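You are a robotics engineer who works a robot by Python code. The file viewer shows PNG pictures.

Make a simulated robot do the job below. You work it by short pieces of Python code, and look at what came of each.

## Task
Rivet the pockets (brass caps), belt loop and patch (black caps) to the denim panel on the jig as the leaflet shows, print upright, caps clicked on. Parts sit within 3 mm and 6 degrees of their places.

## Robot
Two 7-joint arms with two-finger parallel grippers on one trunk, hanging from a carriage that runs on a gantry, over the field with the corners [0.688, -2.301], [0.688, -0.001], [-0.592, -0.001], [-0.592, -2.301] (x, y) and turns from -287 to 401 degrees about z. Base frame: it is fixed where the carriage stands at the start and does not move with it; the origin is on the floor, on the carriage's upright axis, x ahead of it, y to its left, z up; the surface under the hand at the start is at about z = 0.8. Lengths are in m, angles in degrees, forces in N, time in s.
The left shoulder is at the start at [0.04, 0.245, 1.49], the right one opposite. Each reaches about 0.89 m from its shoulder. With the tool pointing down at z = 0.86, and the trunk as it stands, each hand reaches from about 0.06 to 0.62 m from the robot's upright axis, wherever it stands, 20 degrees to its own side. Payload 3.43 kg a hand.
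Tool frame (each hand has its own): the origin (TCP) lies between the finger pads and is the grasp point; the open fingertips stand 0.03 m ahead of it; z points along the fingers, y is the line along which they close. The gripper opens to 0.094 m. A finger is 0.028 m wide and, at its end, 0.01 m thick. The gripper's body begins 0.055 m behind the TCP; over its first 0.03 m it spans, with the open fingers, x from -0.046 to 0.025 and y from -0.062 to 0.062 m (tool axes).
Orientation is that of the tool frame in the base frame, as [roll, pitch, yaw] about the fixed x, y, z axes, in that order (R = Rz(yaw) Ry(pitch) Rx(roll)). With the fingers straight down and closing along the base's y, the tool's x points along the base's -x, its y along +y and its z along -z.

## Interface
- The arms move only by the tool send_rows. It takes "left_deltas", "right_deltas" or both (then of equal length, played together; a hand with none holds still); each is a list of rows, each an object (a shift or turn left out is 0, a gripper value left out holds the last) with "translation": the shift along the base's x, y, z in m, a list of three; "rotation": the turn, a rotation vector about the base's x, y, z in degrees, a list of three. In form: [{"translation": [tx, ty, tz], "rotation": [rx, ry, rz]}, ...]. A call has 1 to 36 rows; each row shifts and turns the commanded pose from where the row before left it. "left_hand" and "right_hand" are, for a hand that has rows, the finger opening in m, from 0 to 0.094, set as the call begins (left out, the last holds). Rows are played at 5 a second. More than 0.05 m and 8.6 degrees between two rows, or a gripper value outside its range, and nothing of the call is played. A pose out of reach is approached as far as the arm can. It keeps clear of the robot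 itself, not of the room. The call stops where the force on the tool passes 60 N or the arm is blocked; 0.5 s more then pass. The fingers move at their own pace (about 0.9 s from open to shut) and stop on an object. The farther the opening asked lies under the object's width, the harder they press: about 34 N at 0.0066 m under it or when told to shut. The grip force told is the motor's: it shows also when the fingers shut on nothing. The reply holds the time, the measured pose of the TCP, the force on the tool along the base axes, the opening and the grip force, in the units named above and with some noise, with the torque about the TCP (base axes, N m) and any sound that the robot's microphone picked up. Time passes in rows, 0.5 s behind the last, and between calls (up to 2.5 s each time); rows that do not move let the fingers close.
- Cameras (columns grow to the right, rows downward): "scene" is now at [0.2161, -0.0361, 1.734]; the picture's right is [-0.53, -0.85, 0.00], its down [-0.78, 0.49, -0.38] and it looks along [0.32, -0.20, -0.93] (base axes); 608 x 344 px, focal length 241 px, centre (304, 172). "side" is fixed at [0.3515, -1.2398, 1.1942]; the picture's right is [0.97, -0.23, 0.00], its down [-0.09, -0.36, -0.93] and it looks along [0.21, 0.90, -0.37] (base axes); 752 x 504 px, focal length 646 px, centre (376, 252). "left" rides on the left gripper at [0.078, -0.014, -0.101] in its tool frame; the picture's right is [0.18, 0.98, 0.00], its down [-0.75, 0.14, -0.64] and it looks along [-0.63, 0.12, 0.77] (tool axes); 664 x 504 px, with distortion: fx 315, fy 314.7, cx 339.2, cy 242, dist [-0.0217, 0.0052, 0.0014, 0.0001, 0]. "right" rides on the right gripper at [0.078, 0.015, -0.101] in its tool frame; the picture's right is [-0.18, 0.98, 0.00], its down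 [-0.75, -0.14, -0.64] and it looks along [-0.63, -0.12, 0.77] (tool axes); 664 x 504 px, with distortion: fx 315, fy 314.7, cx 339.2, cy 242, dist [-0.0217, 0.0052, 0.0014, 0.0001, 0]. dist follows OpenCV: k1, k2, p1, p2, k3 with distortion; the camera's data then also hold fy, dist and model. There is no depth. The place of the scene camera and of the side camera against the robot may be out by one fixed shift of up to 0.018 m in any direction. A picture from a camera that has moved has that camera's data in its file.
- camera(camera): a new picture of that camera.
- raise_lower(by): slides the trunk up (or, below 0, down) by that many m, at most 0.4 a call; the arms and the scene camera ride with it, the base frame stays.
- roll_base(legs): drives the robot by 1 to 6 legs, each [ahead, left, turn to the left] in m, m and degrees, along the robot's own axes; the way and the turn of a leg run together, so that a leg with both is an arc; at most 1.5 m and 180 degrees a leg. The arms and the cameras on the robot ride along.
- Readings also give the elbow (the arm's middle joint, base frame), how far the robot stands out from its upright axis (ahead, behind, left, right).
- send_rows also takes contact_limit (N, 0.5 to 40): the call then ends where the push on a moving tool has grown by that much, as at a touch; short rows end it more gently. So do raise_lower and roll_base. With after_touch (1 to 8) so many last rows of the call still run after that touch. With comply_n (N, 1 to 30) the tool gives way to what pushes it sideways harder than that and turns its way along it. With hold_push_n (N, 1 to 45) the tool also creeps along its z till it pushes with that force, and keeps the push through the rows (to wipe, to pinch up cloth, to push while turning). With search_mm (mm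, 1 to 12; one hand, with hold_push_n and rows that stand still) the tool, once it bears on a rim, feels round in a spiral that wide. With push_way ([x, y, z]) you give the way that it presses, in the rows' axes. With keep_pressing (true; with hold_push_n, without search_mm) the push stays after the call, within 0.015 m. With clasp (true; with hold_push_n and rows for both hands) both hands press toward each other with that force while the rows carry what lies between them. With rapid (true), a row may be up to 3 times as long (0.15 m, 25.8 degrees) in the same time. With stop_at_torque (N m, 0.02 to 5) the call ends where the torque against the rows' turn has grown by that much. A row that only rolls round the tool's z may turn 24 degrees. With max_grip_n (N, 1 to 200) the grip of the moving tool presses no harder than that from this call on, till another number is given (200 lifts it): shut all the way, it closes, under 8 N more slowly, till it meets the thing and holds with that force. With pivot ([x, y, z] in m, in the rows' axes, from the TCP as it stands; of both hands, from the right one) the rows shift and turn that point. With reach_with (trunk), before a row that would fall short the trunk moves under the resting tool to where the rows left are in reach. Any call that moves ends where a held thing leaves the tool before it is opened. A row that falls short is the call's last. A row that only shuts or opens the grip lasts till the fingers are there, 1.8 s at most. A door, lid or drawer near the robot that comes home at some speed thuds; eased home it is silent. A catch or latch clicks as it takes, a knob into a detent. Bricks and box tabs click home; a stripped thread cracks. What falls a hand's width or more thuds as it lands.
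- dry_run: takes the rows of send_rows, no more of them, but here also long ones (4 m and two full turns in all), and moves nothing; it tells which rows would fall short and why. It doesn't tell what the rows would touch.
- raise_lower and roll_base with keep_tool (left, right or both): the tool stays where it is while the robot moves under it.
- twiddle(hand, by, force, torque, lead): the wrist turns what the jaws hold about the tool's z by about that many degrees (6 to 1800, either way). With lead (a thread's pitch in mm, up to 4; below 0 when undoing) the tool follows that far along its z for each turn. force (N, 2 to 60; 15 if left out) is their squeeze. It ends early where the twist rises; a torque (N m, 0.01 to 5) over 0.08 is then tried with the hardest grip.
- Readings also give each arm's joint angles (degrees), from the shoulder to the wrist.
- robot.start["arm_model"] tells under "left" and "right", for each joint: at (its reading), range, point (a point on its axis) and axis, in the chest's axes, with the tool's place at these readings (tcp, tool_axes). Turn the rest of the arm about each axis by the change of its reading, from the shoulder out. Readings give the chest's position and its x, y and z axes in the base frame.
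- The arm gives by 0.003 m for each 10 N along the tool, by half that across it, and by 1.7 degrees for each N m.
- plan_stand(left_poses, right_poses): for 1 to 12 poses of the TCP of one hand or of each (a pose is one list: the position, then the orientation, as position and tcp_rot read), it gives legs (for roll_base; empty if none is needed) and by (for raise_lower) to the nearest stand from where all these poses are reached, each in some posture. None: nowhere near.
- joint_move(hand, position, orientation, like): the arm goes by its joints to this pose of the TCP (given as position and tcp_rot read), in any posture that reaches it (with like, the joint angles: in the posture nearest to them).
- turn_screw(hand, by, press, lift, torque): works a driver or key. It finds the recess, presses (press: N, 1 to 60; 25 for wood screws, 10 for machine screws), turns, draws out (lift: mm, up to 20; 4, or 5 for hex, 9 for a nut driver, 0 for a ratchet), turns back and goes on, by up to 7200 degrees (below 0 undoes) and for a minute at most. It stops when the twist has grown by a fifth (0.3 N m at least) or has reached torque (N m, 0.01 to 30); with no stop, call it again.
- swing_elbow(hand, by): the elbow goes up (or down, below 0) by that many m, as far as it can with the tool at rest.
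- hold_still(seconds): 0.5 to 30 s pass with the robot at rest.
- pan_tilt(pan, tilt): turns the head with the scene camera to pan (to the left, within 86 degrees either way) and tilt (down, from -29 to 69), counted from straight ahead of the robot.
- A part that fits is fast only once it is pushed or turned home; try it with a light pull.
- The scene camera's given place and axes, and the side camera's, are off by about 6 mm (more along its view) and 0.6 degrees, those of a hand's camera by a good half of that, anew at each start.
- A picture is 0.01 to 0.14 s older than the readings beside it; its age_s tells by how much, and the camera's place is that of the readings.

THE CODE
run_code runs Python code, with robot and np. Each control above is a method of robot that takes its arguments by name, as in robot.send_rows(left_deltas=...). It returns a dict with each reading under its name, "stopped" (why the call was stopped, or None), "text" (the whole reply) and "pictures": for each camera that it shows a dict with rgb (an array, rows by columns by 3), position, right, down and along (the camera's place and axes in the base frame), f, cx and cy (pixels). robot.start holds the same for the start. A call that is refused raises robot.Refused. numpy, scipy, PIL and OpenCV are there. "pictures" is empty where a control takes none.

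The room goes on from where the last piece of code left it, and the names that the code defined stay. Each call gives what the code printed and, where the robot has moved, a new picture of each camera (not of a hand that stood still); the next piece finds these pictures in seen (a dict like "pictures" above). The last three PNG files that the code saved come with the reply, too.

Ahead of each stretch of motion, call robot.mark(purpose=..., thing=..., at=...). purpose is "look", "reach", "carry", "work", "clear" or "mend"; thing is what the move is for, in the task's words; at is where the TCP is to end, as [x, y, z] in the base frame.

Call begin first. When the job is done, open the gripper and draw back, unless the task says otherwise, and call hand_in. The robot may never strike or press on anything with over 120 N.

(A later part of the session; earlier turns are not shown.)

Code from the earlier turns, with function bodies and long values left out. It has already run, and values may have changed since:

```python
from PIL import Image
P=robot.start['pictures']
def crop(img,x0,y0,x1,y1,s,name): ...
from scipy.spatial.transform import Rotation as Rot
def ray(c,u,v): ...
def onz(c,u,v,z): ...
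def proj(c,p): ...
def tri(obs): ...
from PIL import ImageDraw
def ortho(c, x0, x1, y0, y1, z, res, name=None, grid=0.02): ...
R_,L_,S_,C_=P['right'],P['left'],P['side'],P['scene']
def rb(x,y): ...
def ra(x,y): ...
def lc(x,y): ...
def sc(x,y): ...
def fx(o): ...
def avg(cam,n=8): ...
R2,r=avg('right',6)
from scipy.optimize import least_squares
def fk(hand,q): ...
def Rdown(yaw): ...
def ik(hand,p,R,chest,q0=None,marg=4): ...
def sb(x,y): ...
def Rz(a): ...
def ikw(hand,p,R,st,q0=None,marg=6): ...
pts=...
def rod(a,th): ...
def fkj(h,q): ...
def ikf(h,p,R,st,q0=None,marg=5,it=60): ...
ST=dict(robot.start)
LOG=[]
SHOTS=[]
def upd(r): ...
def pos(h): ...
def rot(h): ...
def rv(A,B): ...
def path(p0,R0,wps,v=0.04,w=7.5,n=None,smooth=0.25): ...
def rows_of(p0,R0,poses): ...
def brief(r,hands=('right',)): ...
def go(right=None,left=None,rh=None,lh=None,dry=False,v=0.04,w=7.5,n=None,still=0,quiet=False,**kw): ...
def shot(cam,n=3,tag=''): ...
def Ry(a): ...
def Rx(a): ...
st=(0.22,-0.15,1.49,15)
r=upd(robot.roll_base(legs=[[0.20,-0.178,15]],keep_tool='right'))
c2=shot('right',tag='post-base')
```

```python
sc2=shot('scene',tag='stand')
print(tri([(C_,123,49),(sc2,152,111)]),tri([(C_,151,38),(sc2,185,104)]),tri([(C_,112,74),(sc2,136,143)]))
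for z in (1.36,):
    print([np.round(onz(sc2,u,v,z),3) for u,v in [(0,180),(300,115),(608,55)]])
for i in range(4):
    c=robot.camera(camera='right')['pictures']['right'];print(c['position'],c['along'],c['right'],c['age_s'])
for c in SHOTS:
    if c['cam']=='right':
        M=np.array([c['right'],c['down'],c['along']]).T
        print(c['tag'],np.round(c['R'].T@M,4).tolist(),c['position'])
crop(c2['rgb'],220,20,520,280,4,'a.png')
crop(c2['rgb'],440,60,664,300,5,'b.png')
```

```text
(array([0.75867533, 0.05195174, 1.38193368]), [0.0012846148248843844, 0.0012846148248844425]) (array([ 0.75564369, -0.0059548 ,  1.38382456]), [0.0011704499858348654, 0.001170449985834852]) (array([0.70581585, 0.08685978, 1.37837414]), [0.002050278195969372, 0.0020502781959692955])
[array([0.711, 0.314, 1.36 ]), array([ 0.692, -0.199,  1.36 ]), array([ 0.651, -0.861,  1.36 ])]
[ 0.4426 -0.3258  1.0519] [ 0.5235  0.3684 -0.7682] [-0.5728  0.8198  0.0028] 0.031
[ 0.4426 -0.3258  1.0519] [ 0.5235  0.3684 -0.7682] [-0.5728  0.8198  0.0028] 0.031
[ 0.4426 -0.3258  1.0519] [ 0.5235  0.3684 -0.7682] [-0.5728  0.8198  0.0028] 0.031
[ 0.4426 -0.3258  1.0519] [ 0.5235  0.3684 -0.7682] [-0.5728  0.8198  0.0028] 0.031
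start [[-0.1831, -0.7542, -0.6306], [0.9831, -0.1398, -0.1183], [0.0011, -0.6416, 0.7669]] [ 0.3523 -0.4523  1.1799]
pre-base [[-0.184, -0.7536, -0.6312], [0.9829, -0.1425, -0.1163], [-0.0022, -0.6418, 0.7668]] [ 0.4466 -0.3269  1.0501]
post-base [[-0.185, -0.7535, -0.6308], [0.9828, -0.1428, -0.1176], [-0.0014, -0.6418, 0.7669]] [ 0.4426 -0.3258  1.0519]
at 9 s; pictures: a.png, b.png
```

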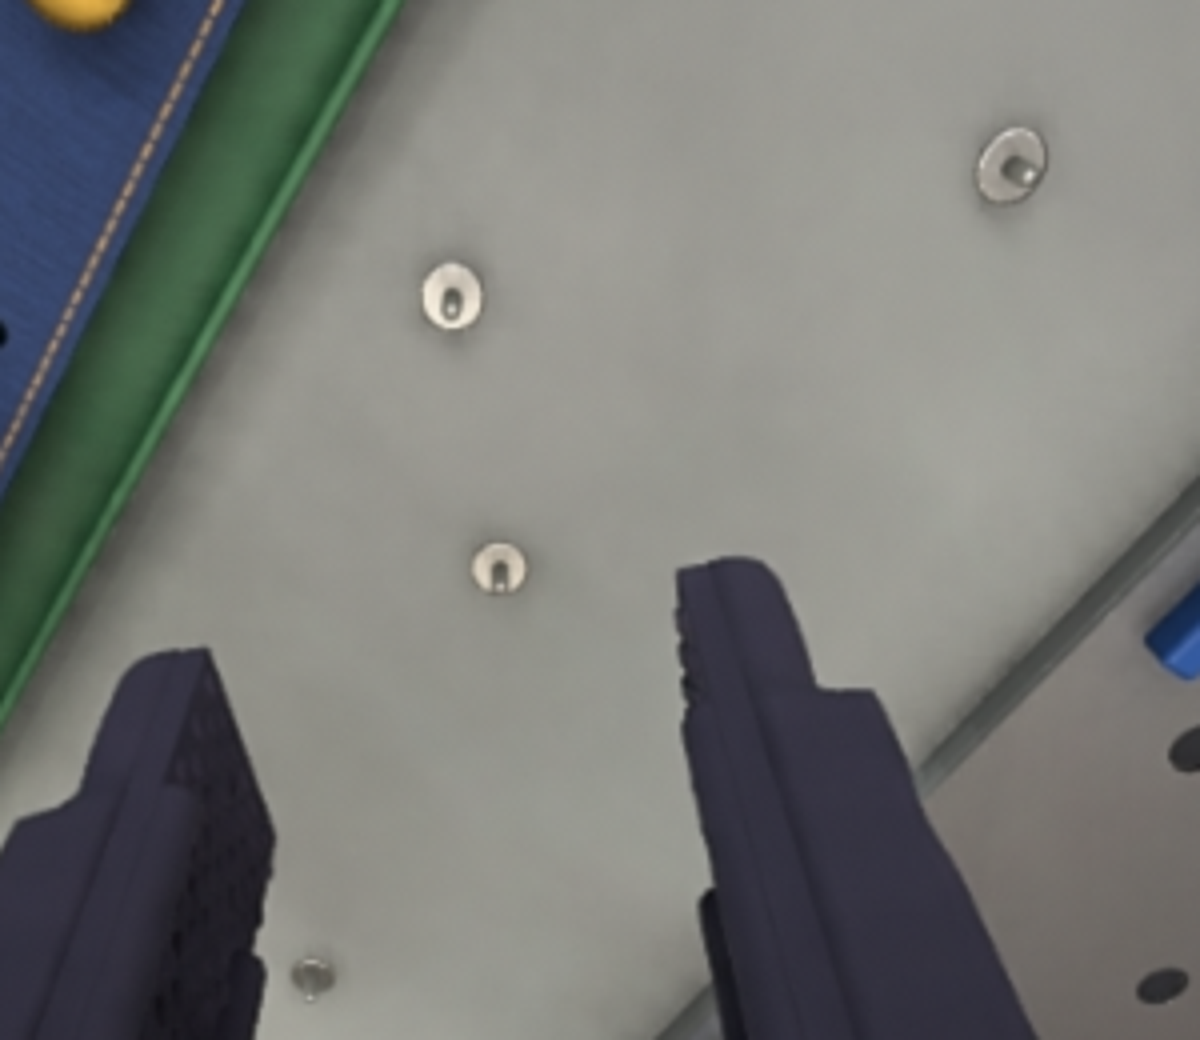

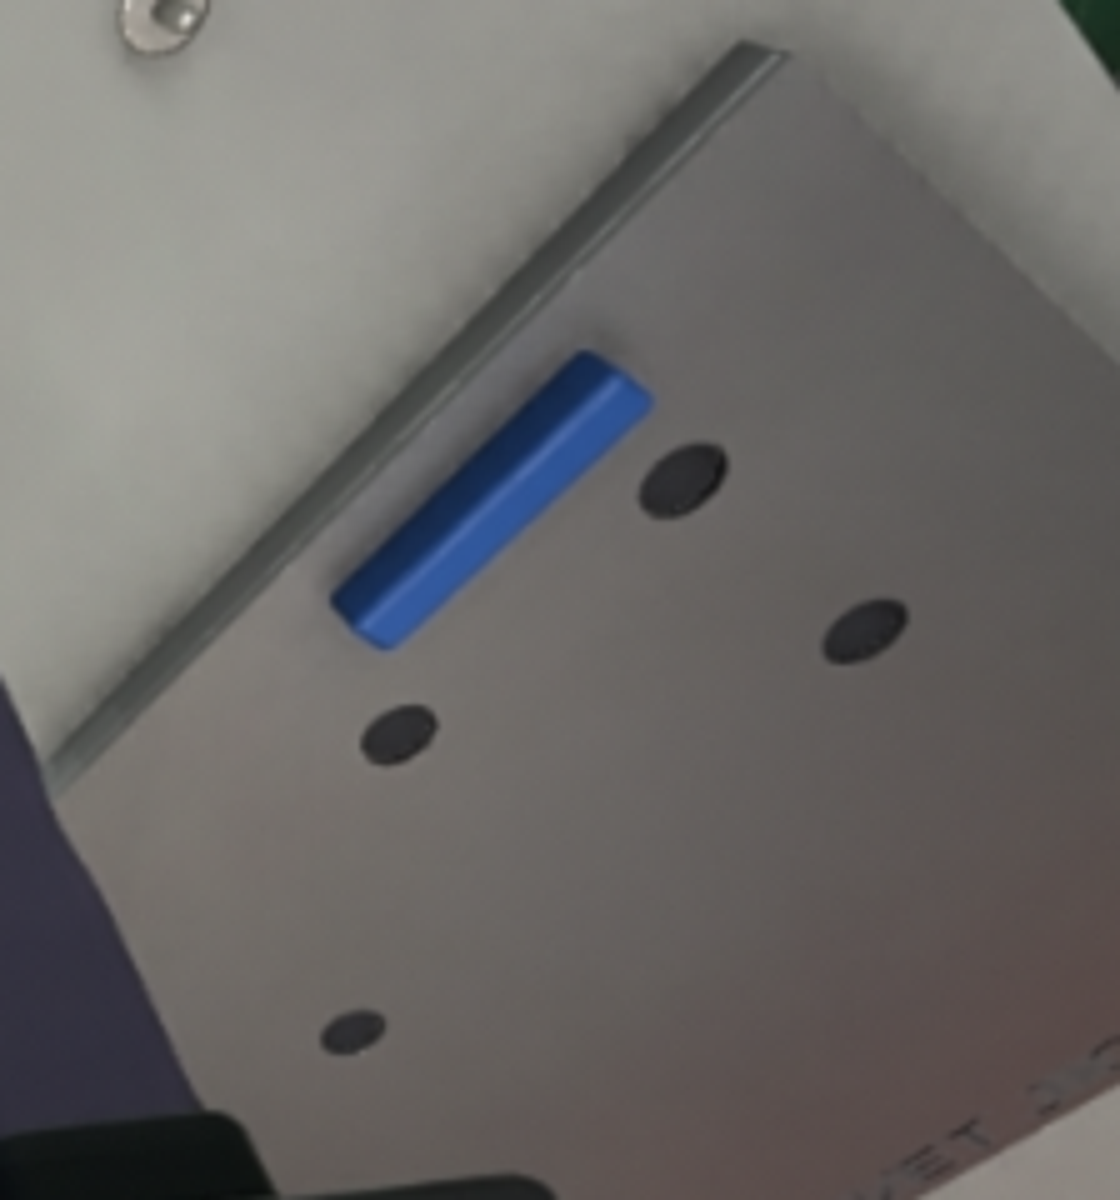

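```python
from scipy.ndimage import map_coordinates, gaussian_filter
CAL={'right':np.zeros(6),'left':np.zeros(6),'side':np.array([0,0,0,0,0,0.]),'scene':np.zeros(6)}
def camM(c):
    M=np.array([c['right'],c['down'],c['along']],float).T;U,_,V=np.linalg.svd(M);return U@V
def cal(c,d=None):
    d=CAL[c['cam']] if d is None else d;M=camM(c);M2=M@Rot.from_rotvec(d[3:6]).as_matrix()
    o=dict(c);o['position']=np.array(c['position'])+M@d[:3];o['right'],o['down'],o['along']=M2.T;return o
def samp(c,P3,ch=None):
    uv=proj(c,P3.reshape(-1,3));img=c['rgb'].astype(np.float32)
    g=img.mean(2) if ch is None else img@np.array(ch,np.float32)
    return map_coordinates(g,[uv[:,1],uv[:,0]],order=3,mode='nearest').reshape(P3.shape[:-1])
def circ(c,p,r,sign=1,span=0.002,ch=None,its=3,fixr=False,arc=None):
    """fit a level circle near p at height p[2]; sign=+1 dark inside, -1 bright inside, 0 either"""
    p=np.array(p,float);th=np.radians(np.arange(0,360,6.) if arc is None else np.arange(arc[0],arc[1],5.));U=np.stack([np.cos(th),np.sin(th),0*th],-1);r0=r
    for it in range(its):
        sp=span if it==0 else min(span,max(0.0009,span*0.5));rr=np.arange(max(r-sp,0.0003),r+sp,0.00005)
        I=samp(c,p+U[:,None,:]*rr[None,:,None],ch);G=np.gradient(gaussian_filter(I,(0.5,3),mode='nearest'),axis=1)
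        G=abs(G) if sign==0 else G*sign
        k=G.argmax(1);w=np.clip(G.max(1),0,None);w=np.minimum(w/(np.median(w)+1e-9),1.2)*((k>0)&(k<len(rr)-1))
        Q=p[:2]+U[:,:2]*rr[k][:,None]
        f=lambda x:w*(np.linalg.norm(Q-x[:2]*1e-3,axis=1)*1e3-(r0*1e3 if fixr else x[2]))
        s=least_squares(f,np.r_[p[:2],r]*1e3,loss='cauchy',f_scale=0.15);p[:2]=s.x[:2]*1e-3;r=r0 if fixr else s.x[2]*1e-3
    return p,r,float(np.median(abs(s.fun)))
def blob(c,p,R=0.006,dark=True,ch=None,r=0.0025):
    g=np.arange(-R-r,R+r,0.0002);X,Y=np.meshgrid(g,g,indexing='ij')
    I=samp(c,np.array(p)+np.stack([X,Y,0*X],-1),ch);s=r/0.0002*0.6
    D=gaussian_filter(I,s)-gaussian_filter(I,s*2);D=D if dark else -D
    D[np.hypot(X,Y)>R]=1e9;i=np.unravel_index(D.argmin(),D.shape);return np.array(p)+[X[i],Y[i],0]
def tiles(items,name,half=0.012,px=160,cols=8):
    rows=(len(items)+cols-1)//cols;I=Image.new('RGB',(cols*px,rows*px));D=ImageDraw.Draw(I)
    for i,(c,p,r,t) in enumerate(items):
        res=2*half/px;im=ortho(c,p[0]-half,p[0]+half,p[1]-half,p[1]+half,p[2],res)[:px,:px]
        x,y=(i%cols)*px,(i//cols)*px;I.paste(Image.fromarray(im),(x,y));q=r/res
        for a in np.radians(np.arange(0,360,15)): D.point([(x+px/2+q*np.cos(a),y+px/2+q*np.sin(a))],fill=(255,0,0))
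        D.point([(x+px/2,y+px/2)],fill=(0,255,0));D.text((x+2,y+2),t,fill=(255,255,0))
    I.save(name)
def vis(c,p,m=6):
    u,v=proj(c,p)[0];h,w=c['rgb'].shape[:2];return m<u<w-m and m<v<h-m
F={ # name:(pos,radius,sign)
 'ph_s1':([0.4825,-0.4457,0.815],0.0025,1),'ph_s2':([0.532,-0.4457,0.815],0.0025,1),'ph_l2':([0.545,-0.4062,0.815],0.0025,1),'ph_l1':([0.545,-0.359,0.815],0.0025,1),
 'ph_b1':([0.582,-0.4204,0.815],0.0025,1),'ph_b2':([0.692,-0.4208,0.815],0.0025,1),'ph_p1':([0.636,-0.3682,0.815],0.0025,1),'ph_p2':([0.692,-0.3683,0.815],0.0025,1),
 'j_s1':([0.621,-0.018,0.812],0.0062,1),'j_s2':([0.5715,-0.022,0.812],0.0062,1),'j_l2':([0.562,-0.0615,0.812],0.0062,1),'j_l1':([0.566,-0.109,0.812],0.0062,1),
 'j_b1':([0.524,-0.051,0.812],0.0062,1),'j_b2':([0.4155,-0.060,0.812],0.0062,1),'j_p1':([0.4745,-0.1065,0.812],0.0062,1),'j_p2':([0.419,-0.1115,0.812],0.0062,1),
 'post1':([0.535,-0.254,0.801],0.006,0),'post2':([0.497,-0.2925,0.801],0.006,0),'post3':([0.4235,-0.225,0.801],0.006,0),'post4':([0.660,-0.225,0.801],0.006,0)}
F={k:[np.array(a,float),b,c] for k,(a,b,c) in F.items()}
def detect(si,names=None,R=0.005):
    c=cal(SHOTS[si]);out=[]
    for n in (names or F):
        p,r,sg=F[n]
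        if not vis(c,p):continue
        if sg==1 and R>0: p=blob(c,p,R,True,r=r)
        p,r2,e=circ(c,p,r,sg,span=0.002 if sg==1 else 0.003)
        out.append((n,p,r2,e,proj(c,p)[0],c,si))
    return out
DET=[]
for si,c in enumerate(SHOTS):
    if c['cam'] in('left','right'): DET+=detect(si)
tiles([(d[5],d[1],d[2],f'{i} s{d[6]} {d[0]} {d[2]*1e3:.1f} {d[3]:.2f}') for i,d in enumerate(DET)],'a.png')
```

```text
at 9 s; pictures: a.png
```

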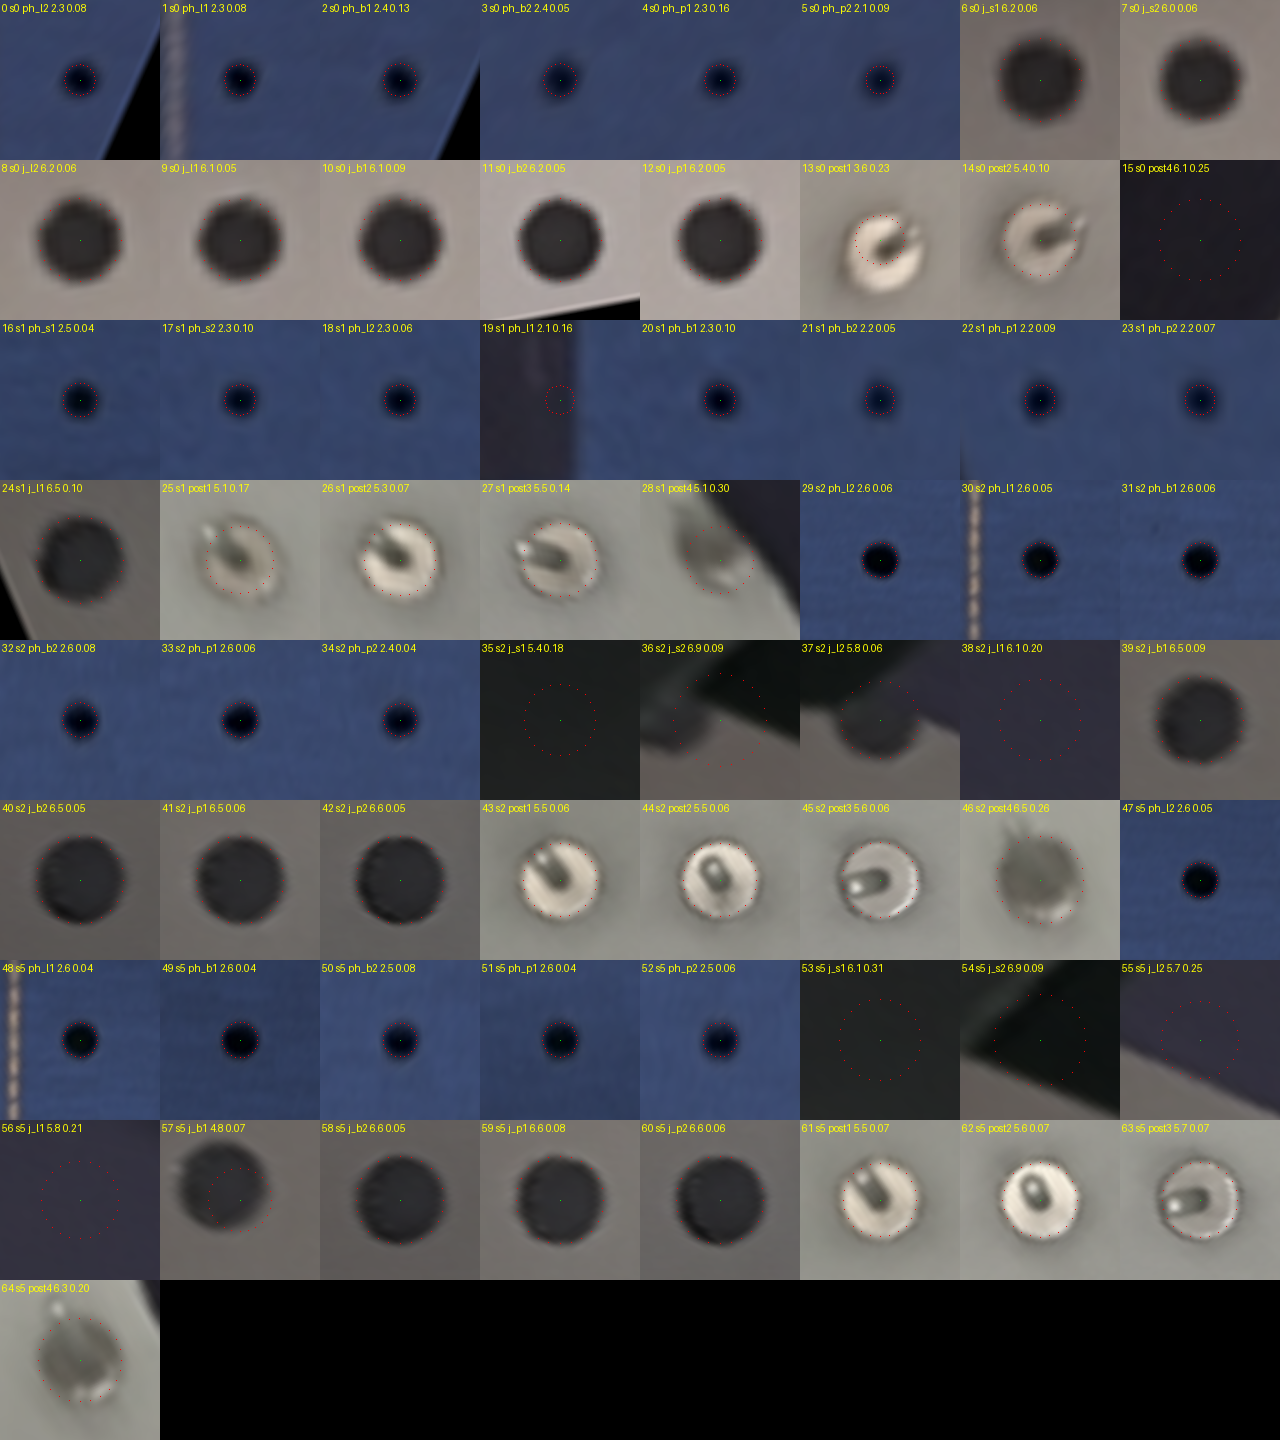

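```python
bad={13,15,19,28,35,36,37,38,46,53,54,55,56,57,64}
OBS=[(d[6],d[0],d[4]) for i,d in enumerate(DET) if i not in bad]
A={d[0]:d[1] for i,d in enumerate(DET) if i not in bad and d[6]==2};B={d[0]:d[1] for i,d in enumerate(DET) if i not in bad and d[6]==5}
for n in A:
    if n in B: print(n,np.round(A[n],4),np.round((B[n]-A[n])*1e3,2))
```

```text
ph_l2 [ 0.5462 -0.4078  0.815 ] [0.43 0.19 0.  ]
ph_l1 [ 0.5464 -0.3592  0.815 ] [0.42 0.45 0.  ]
ph_b1 [ 0.5837 -0.4221  0.815 ] [0.6  0.06 0.  ]
ph_b2 [ 0.6951 -0.4226  0.815 ] [ 1.12 -0.07  0.  ]
ph_p1 [ 0.6397 -0.3698  0.815 ] [0.99 0.36 0.  ]
ph_p2 [ 0.6964 -0.3701  0.815 ] [1.27 0.31 0.  ]
j_b2 [ 0.4166 -0.0535  0.812 ] [0.09 2.39 0.  ]
j_p1 [ 0.4772 -0.1018  0.812 ] [0.32 1.94 0.  ]
j_p2 [ 0.4202 -0.1066  0.812 ] [0.04 2.08 0.  ]
post1 [ 0.537  -0.2543  0.801 ] [0.51 1.04 0.  ]
post2 [ 0.4978 -0.2932  0.801 ] [0.18 0.86 0.  ]
post3 [ 0.4232 -0.2253  0.801 ] [-0.19  1.36  0.  ]
at 9 s; pictures: none, as the robot has not moved
```

```python
def zoomgrid(items,name,half=14,s=14):
    n=len(items);W=2*half*s;I=Image.new('RGB',(W*min(n,3),W*((n+2)//3)));D=ImageDraw.Draw(I)
    for i,(img,u,v,marks) in enumerate(items):
        u0,v0=int(round(u))-half,int(round(v))-half
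        t=Image.fromarray((255*(img/255.)**0.6).astype(np.uint8)).crop((u0,v0,u0+2*half,v0+2*half)).resize((W,W),Image.BICUBIC)
        x,y=(i%3)*W,(i//3)*W;I.paste(t,(x,y));D.text((x+2,y+2),f'{u0},{v0}',fill=(255,255,0))
        for (a,b) in marks:
            X,Y=x+(a-u0+0.5)*s,y+(b-v0+0.5)*s
            if x<=X<x+W and y<=Y<y+W: D.line([(X-5,Y),(X+5,Y)],fill=(255,0,0));D.line([(X,Y-5),(X,Y+5)],fill=(255,0,0))
    I.save(name)
# nominal mount
Mn=np.mean([c['R'].T@camM(c) for c in SHOTS if c['cam']=='right'],0);U,_,V=np.linalg.svd(Mn);Mn=U@V
tn=np.mean([c['R'].T@(c['position']-c['tcp']) for c in SHOTS if c['cam']=='right'],0);print(Mn,tn)
def toolcam(c,M,t):
    o=dict(c);o['position']=t;o['right'],o['down'],o['along']=M.T;return o
tc=toolcam(c2,Mn,tn)
its=[]
for img,w in((R2['rgb'],0.0939),(c2['rgb'],0.0501)):
    for sx,sy in((1,-1),(-1,-1),(1,1),(-1,1)):
        if w<0.06 and sx<0 and sy>0: continue
        uv=proj(tc,[0.014*sx,sy*w/2,0.03])[0];print(w,sx,sy,uv);its.append((img,uv[0],uv[1],[uv]))
zoomgrid(its,'a.png')
```

```text
[[-1.84006121e-01 -7.53740986e-01 -6.30885309e-01]
 [ 9.82924720e-01 -1.41665084e-01 -1.17430829e-01]
 [-8.61991448e-04 -6.41720757e-01  7.66937890e-01]] [ 0.07723756  0.01411701 -0.10017023]
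0.0939 1 -1 [235.57704666 183.96553593]
0.0939 -1 -1 [256.36558476 230.36178339]
0.0939 1 1 [440.25761161 148.68296473]
0.0939 -1 1 [439.34893414 202.36838212]
0.0501 1 -1 [280.46596797 176.0768796 ]
0.0501 -1 -1 [296.79417435 224.11946707]
0.0501 1 1 [389.73122965 157.23018807]
at 9 s; pictures: a.png
```

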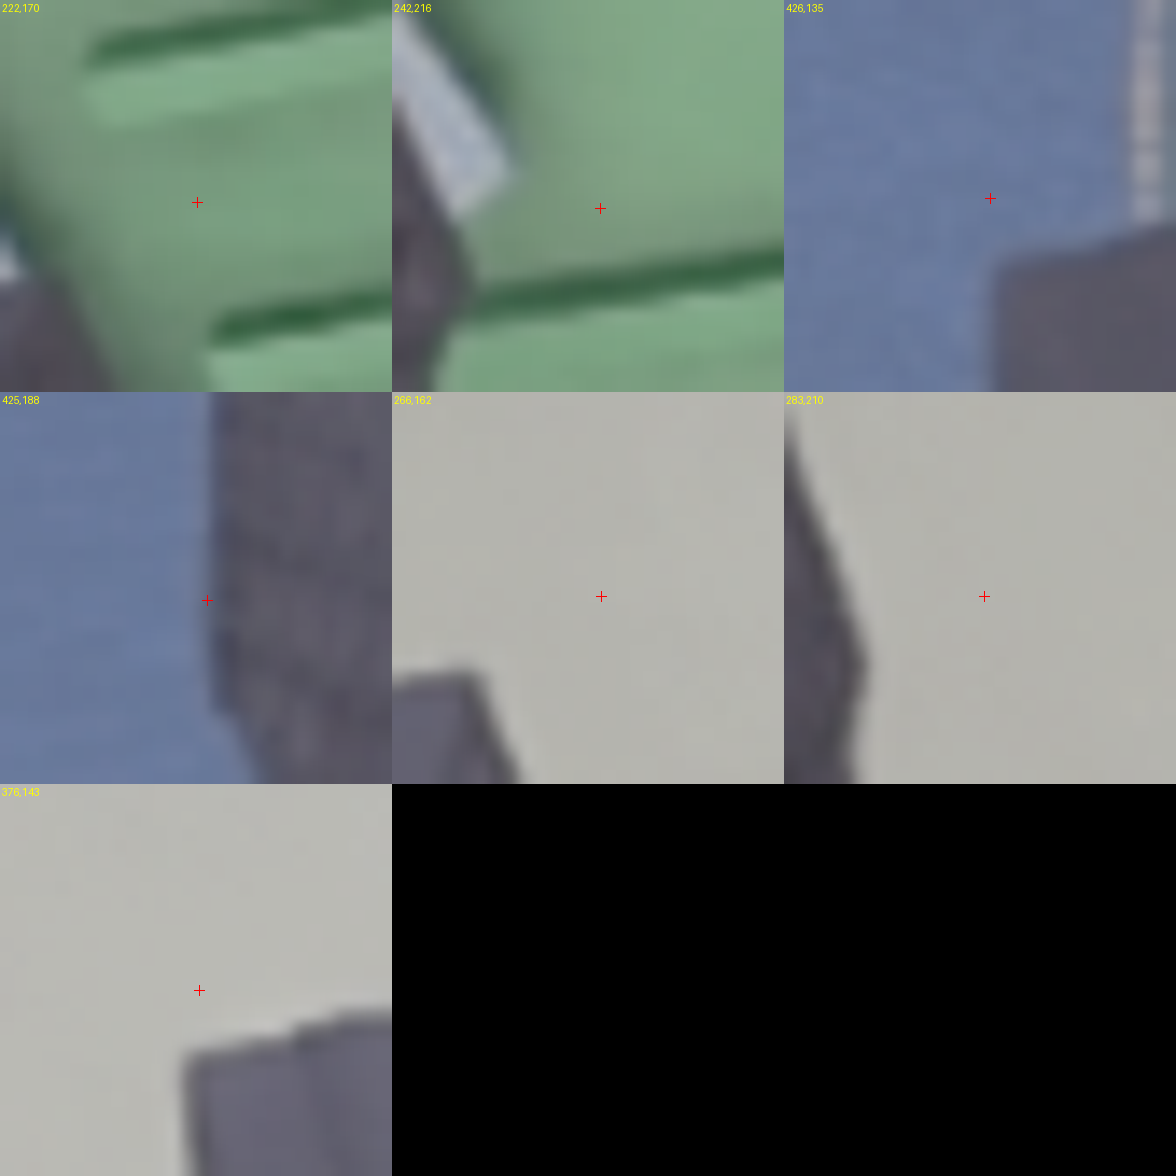

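```python
from scipy.sparse import lil_matrix
FING={'right':[(0.0939,1,-1,225.9,189.6),(0.0939,-1,-1,247.5,236.2),(0.0939,1,1,440.4,153.6),(0.0939,-1,1,439.7,210.4),(0.0501,1,-1,271.6,181.2),(0.0501,-1,-1,288.5,229.0),(0.0501,1,1,388.6,161.7)],'left':[]}
def nominal(h):
    S=[c for c in SHOTS if c['cam']==h]
    M=np.mean([c['R'].T@camM(c) for c in S],0);U,_,V=np.linalg.svd(M)
    return U@V,np.mean([c['R'].T@(c['position']-c['tcp']) for c in S],0)
NOM={h:nominal(h) for h in('left','right')}
MOUNT={h:np.zeros(6) for h in NOM}  # true camera in tool frame = NOM + this
FG=np.array([0.0012,0.0135,0.0])
def mount(h,d=None):
    d=MOUNT[h] if d is None else d;M,t=NOM[h];return M@Rot.from_rotvec(d[3:]).as_matrix(),t+d[:3]
def prior_pose(c):
    M,t=NOM[c['cam']];R1=camM(c)@M.T;p1=c['position']-R1@t
    R=Rot.from_rotvec(0.5*Rot.from_matrix(R1@c['R'].T).as_rotvec()).as_matrix()@c['R']
    return (p1+c['tcp'])/2,R
def campose(c,p,R,d=None):
    M,t=mount(c['cam'],d);o={k:c[k] for k in('rgb','f','fy','cx','cy','dist','cam')}
    o['position']=p+R@t;o['right'],o['down'],o['along']=(R@M).T;return o
def est(c):
    return (c['ep'],c['eR']) if 'ep' in c else prior_pose(c)
def cal(c): return campose(c,*est(c))
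GROUP=lambda n:n.split('_')[0] if '_' in n else None
def BA(verbose=True,sp=0.0008,sr=0.0016):
    global FG
    sis=sorted({o[0] for o in OBS});ns=sorted({o[1] for o in OBS});si={s:i for i,s in enumerate(sis)};ni={n:i for i,n in enumerate(ns)}
    pr=[prior_pose(SHOTS[s]) for s in sis];a=15;b=a+6*len(sis)
    by={s:([ni[o[1]] for o in OBS if o[0]==s],np.array([o[2] for o in OBS if o[0]==s])) for s in sis}
    P0=np.array([F[n][0] for n in ns]);gr={}
    for n in ns:
        g=GROUP(n) or ('tbl' if n in TBL else None)
        if g: gr.setdefault(g,[]).append(ni[n])
    def f(x):
        x=x*1e-3;mo={'right':x[:6],'left':x[6:12]};fg=x[12:15];X=P0+x[b:].reshape(-1,3);res=[]
        for s in sis:
            d=x[a+6*si[s]:a+6*si[s]+6];p,R=pr[si[s]];c=SHOTS[s]
            cc=campose(c,p+d[:3],Rot.from_rotvec(d[3:]).as_matrix()@R,mo[c['cam']])
            e=(proj(cc,X[by[s][0]])-by[s][1]).ravel()/0.2;res.append(e/(1+(e/2.5)**2)**0.25)
        for s in sis:
            d=x[a+6*si[s]:a+6*si[s]+6];res+=[d[:3]/sp,d[3:]/sr]
        for h in mo:
            res+=[mo[h][:3]/0.003,mo[h][3:]/0.005];tc=toolcam(c2,*mount(h,mo[h]))
            for w,sx,sy,u,v in FING[h]: res.append((proj(tc,[sx*fg[1],sy*(w/2+fg[0]),0.03+fg[2]])[0]-[u,v])/0.6)
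        res.append((fg-[0.001,0.014,0])/[0.002,0.001,0.001])
        for g,ii in gr.items(): res.append((X[ii,2]-X[ii,2].mean())/0.0001)
        res.append((X-P0).ravel()/0.03)
        return np.concatenate(res)
    x0=np.r_[MOUNT['right'],MOUNT['left'],FG,np.zeros(6*len(sis)+3*len(ns))]*1e3
    s=least_squares(f,x0,method='lm');x=s.x*1e-3;C=np.linalg.pinv(s.jac.T@s.jac);sd=np.sqrt(np.diag(C))
    MOUNT['right'],MOUNT['left'],FG=x[:6],x[6:12],x[12:15]
    for n in ns: F[n][0]=P0[ni[n]]+x[b+3*ni[n]:b+3*ni[n]+3]
    for k in sis:
        d=x[a+6*si[k]:a+6*si[k]+6];p,R=pr[si[k]];c=SHOTS[k];c['ep']=p+d[:3];c['eR']=Rot.from_rotvec(d[3:]).as_matrix()@R
        e=proj(cal(c),[F[ns[i]][0] for i in by[k][0]])-by[k][1]
        if verbose: print(k,c['cam'],c['tag'],len(e),'d',np.round(d[:3]*1e3,1),np.round(np.degrees(d[3:]),2),'rms %.2f'%np.sqrt((e**2).mean()),'p',np.round(c['ep'],4))
    print('mountR',np.round(s.x[:6],2),np.round(sd[:6],2),'L',np.round(s.x[6:12],2),'fg',np.round(s.x[12:15],2),'cost',round(s.cost,1),len(s.fun))
    if verbose>1:
        for n in ns: print(n,np.round(F[n][0],4),np.round(sd[b+3*ni[n]:b+3*ni[n]+3],2))
TBL={'post1','post2','post3','post4','post8'}
BA(2)
```

```text
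0 left start 14 d [-0.  -0.   0.2] [0.01 0.01 0.02] rms 0.06 p [ 0.4624 -0.0197  1.1178]
1 right start 11 d [ 0.7 -0.1  0.2] [-0.05 -0.05 -0.04] rms 0.07 p [ 0.4297 -0.4661  1.0797]
2 right pre-base 13 d [-0.1  0.1 -0.1] [ 0.02  0.06 -0.02] rms 0.04 p [ 0.5115 -0.2821  0.9506]
5 right post-base 12 d [-0.5 -0.  -0.3] [0.02 0.03 0.01] rms 0.03 p [ 0.5066 -0.2809  0.9508]
mountR [-0.25  2.36  4.59  0.18  0.34 -5.67] [0.67 0.4  1.23 2.24 2.28 1.79] L [ 0.41 -0.48 -2.71  1.16  3.63 -1.03] fg [ 1.15 14.13 -0.18] cost 16.6 229
j_b1 [ 0.5241 -0.0495  0.8134] [1.07 1.67 1.93]
j_b2 [ 0.4151 -0.0591  0.8134] [0.88 1.58 1.93]
j_l1 [ 0.5662 -0.1076  0.8134] [1.18 1.4  1.93]
j_l2 [ 0.5619 -0.0603  0.8134] [1.25 1.63 1.93]
j_p1 [ 0.4743 -0.1058  0.8134] [0.89 1.37 1.92]
j_p2 [ 0.4188 -0.1107  0.8134] [0.82 1.33 1.93]
j_s1 [ 0.621  -0.0159  0.8134] [1.55 1.88 1.93]
j_s2 [ 0.5713 -0.0204  0.8134] [1.32 1.82 1.93]
ph_b1 [ 0.5805 -0.4184  0.8156] [1.19 0.7  1.93]
ph_b2 [ 0.69   -0.4185  0.8156] [1.64 0.84 1.93]
ph_l1 [ 0.5435 -0.3566  0.8156] [1.04 0.63 1.93]
ph_l2 [ 0.5436 -0.4044  0.8155] [1.06 0.65 1.93]
ph_p1 [ 0.6352 -0.3666  0.8156] [1.38 0.72 1.93]
ph_p2 [ 0.691  -0.3667  0.8156] [1.63 0.81 1.93]
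ph_s1 [ 0.4809 -0.4432  0.8156] [0.93 0.7  1.93]
ph_s2 [ 0.5306 -0.4433  0.8156] [1.07 0.72 1.93]
post1 [ 0.5334 -0.2541  0.8028] [1.   0.85 1.94]
post2 [ 0.4953 -0.2922  0.8028] [0.88 0.71 1.94]
post3 [ 0.4222 -0.2263  0.8028] [0.76 0.91 1.94]
at 9 s; pictures: none, as the robot has not moved
```

```python
CUR={'right':(SHOTS[5]['ep'].copy(),SHOTS[5]['eR'].copy()),'left':(pos('left'),rot('left'))}
def go(right=None,left=None,rh=None,lh=None,dry=False,v=0.04,w=7.5,n=None,still=0,quiet=False,smooth=0.25,**kw):
    W={'right':right,'left':left};W={h:x for h,x in W.items() if x is not None}
    if n is None: n=max(len(path(*CUR[h],x,v,w)) for h,x in W.items())
    PP={h:path(*CUR[h],x,v,w,n,smooth) for h,x in W.items()}
    a={h+'_deltas':rows_of(*CUR[h],PP[h])+[{'translation':[0,0,0]}]*still for h in W}
    if dry: r=robot.dry_run(**a);print(n,r['text']);return r
    if rh is not None:a['right_hand']=rh
    if lh is not None:a['left_hand']=lh
    r=upd(robot.send_rows(**a,**kw))
    for h in W:
        d=pos(h)-PP[h][-1][0]
        CUR[h]=(pos(h),rot(h)) if (r['stopped'] or np.linalg.norm(d)>0.005) else PP[h][-1]
        if not quiet: brief(r,[h]);print('   read-cmd',np.round(d*1e3,1),np.round(rv(PP[h][-1][1],rot(h)),2),'elbow',r[h+'_elbow'])
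    return r
def occl(c,p,r=0.007):
    """is world point p hidden by the hand's own fingers or body"""
    pp,R=est(c);M,t=mount(c['cam']);q=R.T@(np.array(p)-pp);w=c['w']/2+0.001
    for dx,dy in((0,0),(r,0),(-r,0),(0,r),(0,-r)):
        s=np.linspace(0.05,1,200)[:,None];L=t+(q+[dx,dy,0]-t)*s;x,y,z=L.T;ay=abs(y)
        th=np.where(z>0.008,0.011,0.021)
        if np.any((abs(x)<0.0145)&(ay>w)&(ay<w+th)&(z<0.03)&(z>-0.06)):return True
        if np.any((x>-0.046)&(x<0.027)&(ay<0.066)&(z<-0.05)):return True
    return False
def locate(h='right',names=None,tag='',n=3,show='t.png',add=True,R=0.003,extra=None):
    c=shot(h,n,tag);si=len(SHOTS)-1;p0,R0=prior_pose(c);c['ep'],c['eR']=p0,R0
    names=[k for k in (names or F) if k not in GONE]
    for it in range(2):
        cc=cal(c);D=[]
        for k in names:
            p,r,sg=F[k]
            if not vis(cc,p,14) or occl(c,p,r+0.0005) or np.linalg.norm(p-cc['position'])>0.42:continue
            if sg==1 and it==0: p=blob(cc,p,R,True,r=r)
            q,r2,e=circ(cc,p,r,sg,span=(0.002 if sg==1 else 0.0028) if it==0 else 0.0012)
            if abs(r2-r)<0.0006 and e<0.14: D.append((k,q,r2,e,proj(cc,q)[0]))
        if not D: print('no features');CUR[h]=(p0,R0);return c
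        X=np.array([F[d[0]][0] for d in D]);U=np.array([d[4] for d in D])
        def f(x):
            x=x*1e-3;e=(proj(campose(c,p0+x[:3],Rot.from_rotvec(x[3:]).as_matrix()@R0),X)-U).ravel()/0.25
            return np.r_[e/(1+(e/2.5)**2)**0.25,x[:3]/0.0009,x[3:]/0.0016]
        s=least_squares(f,np.zeros(6));x=s.x*1e-3;c['ep']=p0+x[:3];c['eR']=Rot.from_rotvec(x[3:]).as_matrix()@R0
    e=np.linalg.norm(proj(cal(c),X)-U,axis=1)
    print('loc',si,np.round(c['ep'],4),'vs read',np.round(x[:3]*1e3,1),'vs cmd',np.round((c['ep']-CUR[h][0])*1e3,2),np.round(rv(CUR[h][1],c['eR']),2),{d[0]:round(float(q),2) for d,q in zip(D,e)})
    if add: OBS.extend([(si,d[0],d[4]) for d in D])
    if show: tiles([(cc,d[1],d[2],f'{d[0]} {d[2]*1e3:.1f} {d[3]:.2f}') for d in D],show)
    CUR[h]=(c['ep'].copy(),c['eR'].copy());return c
GONE=set()
for k in F:
    F[k][1]={'p':0.0026,'j':0.0065}[k[0]] if '_' in k else 0.0055
F['post4'][0]=np.array([0.655,-0.2245,0.8028])
ZT=0.8018
p=F['post1'][0]
go(right=[([p[0],p[1],ZT+0.052],Rdown(45))],rh=0.02,v=0.03)
c=locate(tag='over post1')
crop(c['rgb'],240,60,440,260,5,'a.png')
```

```text
right t 10.3 p [0.5331, -0.2544, 0.8526] rot [179.8, -0.3, -134.8] F [0.2, 0.4, -0.4] w 0.0204 g 0.0 q [32.0, 38.9, -85.7, 92.8, -51.5, -42.8, 96.8]
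   read-cmd [-0.3 -0.3 -1.2] [-0.07  0.35  0.2 ] elbow [0.519, -0.5215, 1.2527]
loc 7 [ 0.5331 -0.2541  0.8534] vs read [-0.5  0.1  0.4] vs cmd [-0.33 -0.01 -0.43] [-0.06  0.32  0.13] {'ph_l1': 0.16, 'ph_p1': 0.04, 'ph_p2': 0.07, 'j_p1': 0.06, 'post1': 0.18, 'post2': 0.08}
at 10 s; pictures: scene, right, side, t.png, a.png
```

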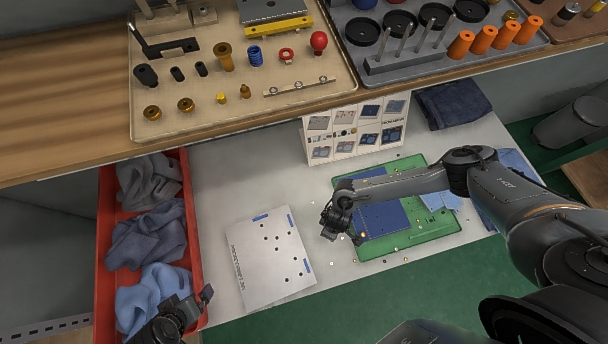

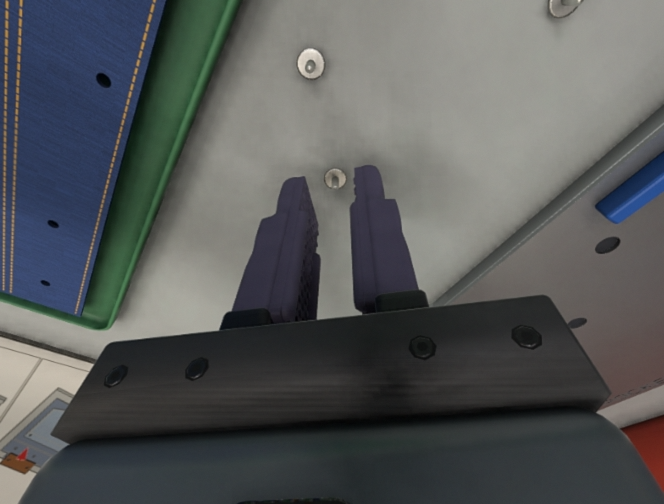

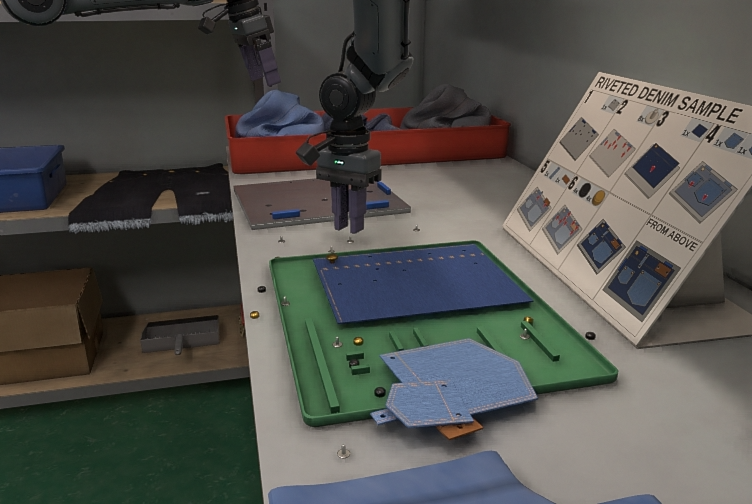

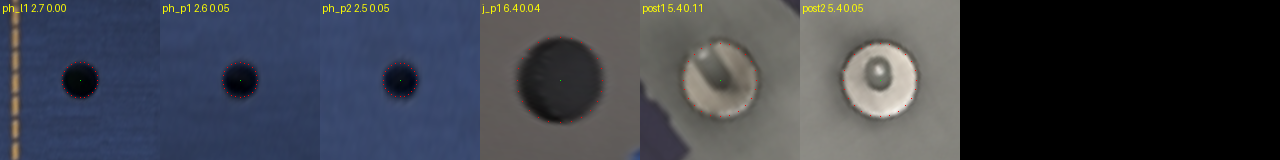

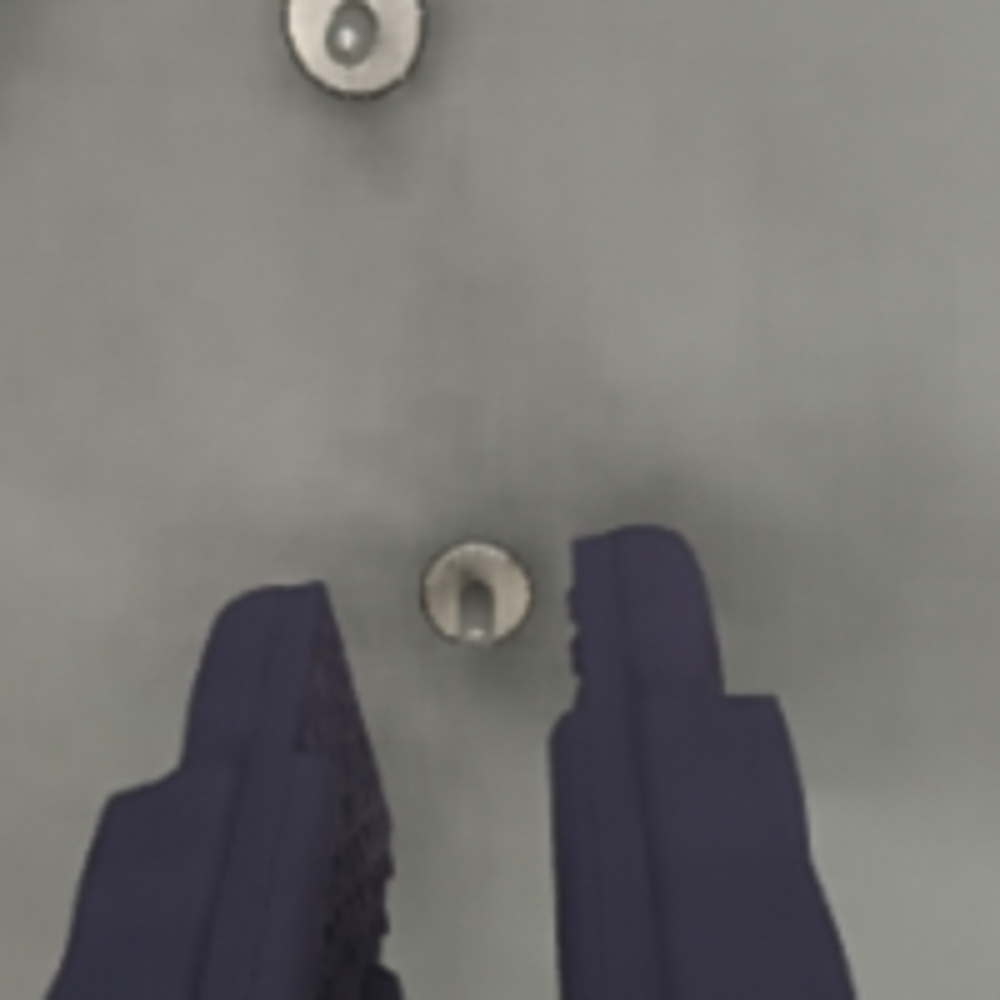

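```python
FING['right']+=[(0.0204,1,-1,303.9,175.7),(0.0204,1,1,354.1,167.5)]
BA(2);CUR['right']=(c['ep'].copy(),c['eR'].copy())
p=F['post1'][0];ZT=p[2]-0.001
go(right=[([p[0],p[1],ZT+0.0335],Rdown(45))],rh=0.012,v=0.012,n=4)
c=locate(tag='at post1',show=None)
print('post in tool',np.round(c['eR'].T@(F['post1'][0]-c['ep'])*1e3,2))
crop(c['rgb'],280,140,380,240,10,'a.png')
```

```text
0 left start 14 d [-0.  -0.   0.2] [0.01 0.01 0.02] rms 0.06 p [ 0.4624 -0.0197  1.1178]
1 right start 11 d [ 0.7 -0.1  0.3] [-0.06 -0.05 -0.03] rms 0.07 p [ 0.4297 -0.4661  1.0798]
2 right pre-base 13 d [ 0.   0.1 -0.2] [0.   0.06 0.  ] rms 0.04 p [ 0.5116 -0.2821  0.9505]
5 right post-base 12 d [-0.4 -0.1 -0.4] [0.   0.03 0.03] rms 0.03 p [ 0.5067 -0.2809  0.9507]
7 right over post1 6 d [-0.3  0.1  0.2] [ 0.03  0.   -0.05] rms 0.04 p [ 0.5333 -0.2541  0.8532]
mountR [-0.38  2.31  4.88 -0.4   0.45 -5.74] [0.49 0.33 1.08 1.96 2.05 1.74] L [ 0.28 -0.1  -2.75  1.09  3.94 -1.29] fg [ 1.04 14.12 -0.24] cost 17.8 251
j_b1 [ 0.5245 -0.049   0.8127] [0.86 1.3  1.53]
j_b2 [ 0.4153 -0.0587  0.8127] [0.74 1.23 1.53]
j_l1 [ 0.5667 -0.1072  0.8127] [0.92 1.08 1.53]
j_l2 [ 0.5624 -0.0598  0.8127] [1.   1.27 1.53]
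j_p1 [ 0.4746 -0.1054  0.8127] [0.7  1.06 1.52]
j_p2 [ 0.419  -0.1104  0.8127] [0.68 1.04 1.53]
j_s1 [ 0.6216 -0.0154  0.8127] [1.26 1.47 1.53]
j_s2 [ 0.5718 -0.0199  0.8127] [1.08 1.42 1.53]
ph_b1 [ 0.5811 -0.4184  0.815 ] [0.9  0.59 1.51]
ph_b2 [ 0.6907 -0.4184  0.815 ] [1.24 0.71 1.51]
ph_l1 [ 0.544  -0.3566  0.815 ] [0.77 0.51 1.51]
ph_l2 [ 0.5441 -0.4044  0.815 ] [0.8  0.55 1.51]
ph_p1 [ 0.6358 -0.3666  0.815 ] [1.04 0.6  1.51]
ph_p2 [ 0.6917 -0.3666  0.815 ] [1.23 0.67 1.51]
ph_s1 [ 0.4814 -0.4433  0.815 ] [0.73 0.62 1.51]
ph_s2 [ 0.5311 -0.4434  0.815 ] [0.83 0.63 1.51]
post1 [ 0.5338 -0.2539  0.8021] [0.75 0.65 1.53]
post2 [ 0.4957 -0.2921  0.8021] [0.65 0.55 1.53]
post3 [ 0.4225 -0.2262  0.8021] [0.59 0.71 1.53]
right t 11.5 p [0.5339, -0.2541, 0.8338] rot [-179.9, 0.2, -135.2] F [-0.7, 0.4, 0.0] w 0.0123 g 0.0 q [32.2, 37.6, -88.3, 89.2, -46.8, -41.7, 94.5]
   read-cmd [ 0.1 -0.2 -0.8] [ 0.07 -0.21 -0.2 ] elbow [0.5171, -0.5157, 1.2466]
loc 8 [ 0.5344 -0.2543  0.8344] vs read [ 0.1 -0.2  0.2] vs cmd [ 0.62 -0.37 -0.21] [ 0.02 -0.25 -0.18] {'ph_l1': 0.09, 'ph_p1': 0.04, 'ph_p2': 0.09, 'post2': 0.07}
post in tool [ 0.29  0.79 32.29]
at 11 s; pictures: scene, right, side, a.png
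```

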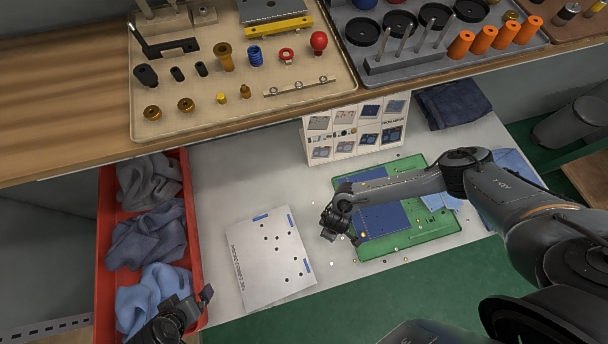

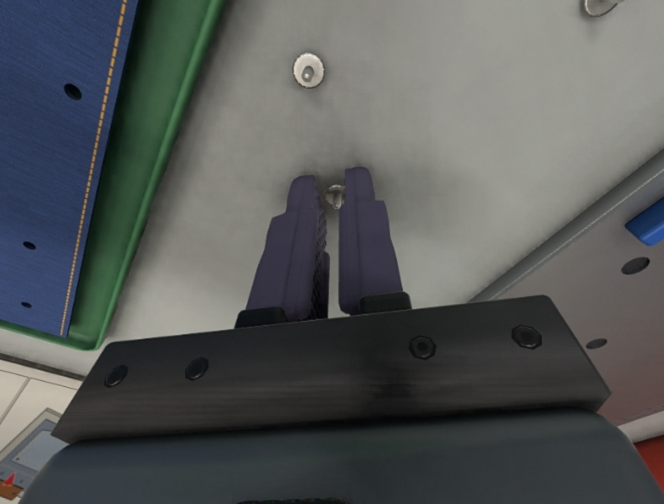

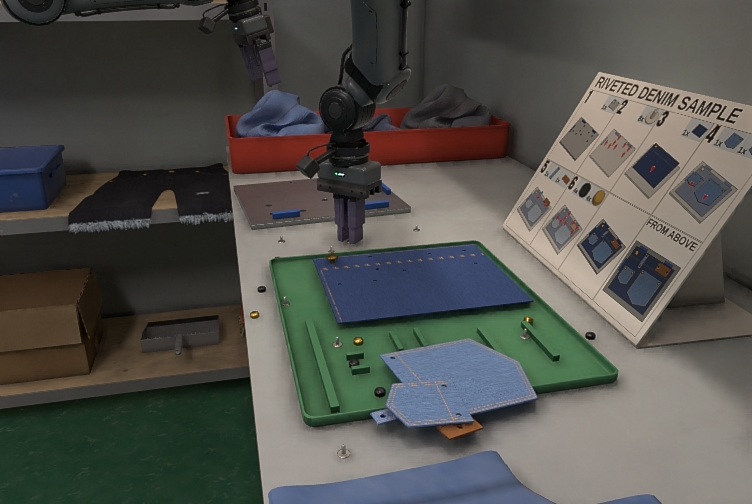

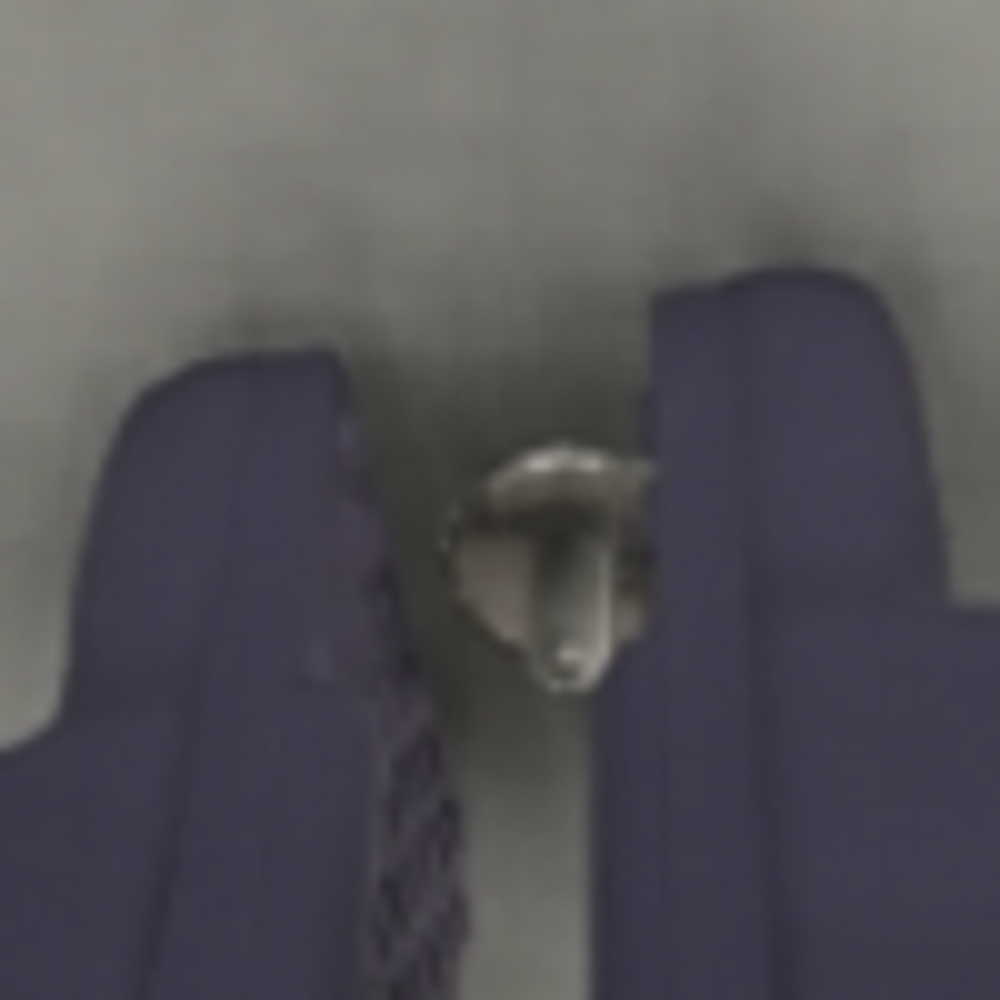

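```python
def grip(h,wd,n=1,**kw):
    r=upd(robot.send_rows(**{h+'_deltas':[{'translation':[0,0,0]}]*n,h+'_hand':wd},**kw));brief(r,[h]);return r
grip('right',0.0,max_grip_n=15)
c=locate(tag='gripped post1',show=None)
print('post in tool',np.round(c['eR'].T@(F['post1'][0]-c['ep'])*1e3,2))
crop(c['rgb'],280,140,380,240,10,'a.png')
```

```text
right t 12.8 p [0.5341, -0.2543, 0.8338] rot [-179.8, 0.2, -135.2] F [-0.2, 0.2, 1.2] w 0.0033 g 13.6 q [32.2, 37.6, -88.3, 89.2, -46.8, -41.7, 94.5]
loc 9 [ 0.5348 -0.2544  0.8344] vs read [ 0.2 -0.2  0.2] vs cmd [ 0.35 -0.12  0.01] [-0.04 -0.03 -0.  ] {'ph_l1': 0.03, 'ph_p1': 0.05, 'ph_p2': 0.04, 'post2': 0.03}
post in tool [ 0.45  1.15 32.3 ]
at 13 s; pictures: scene, right, side, a.png
```

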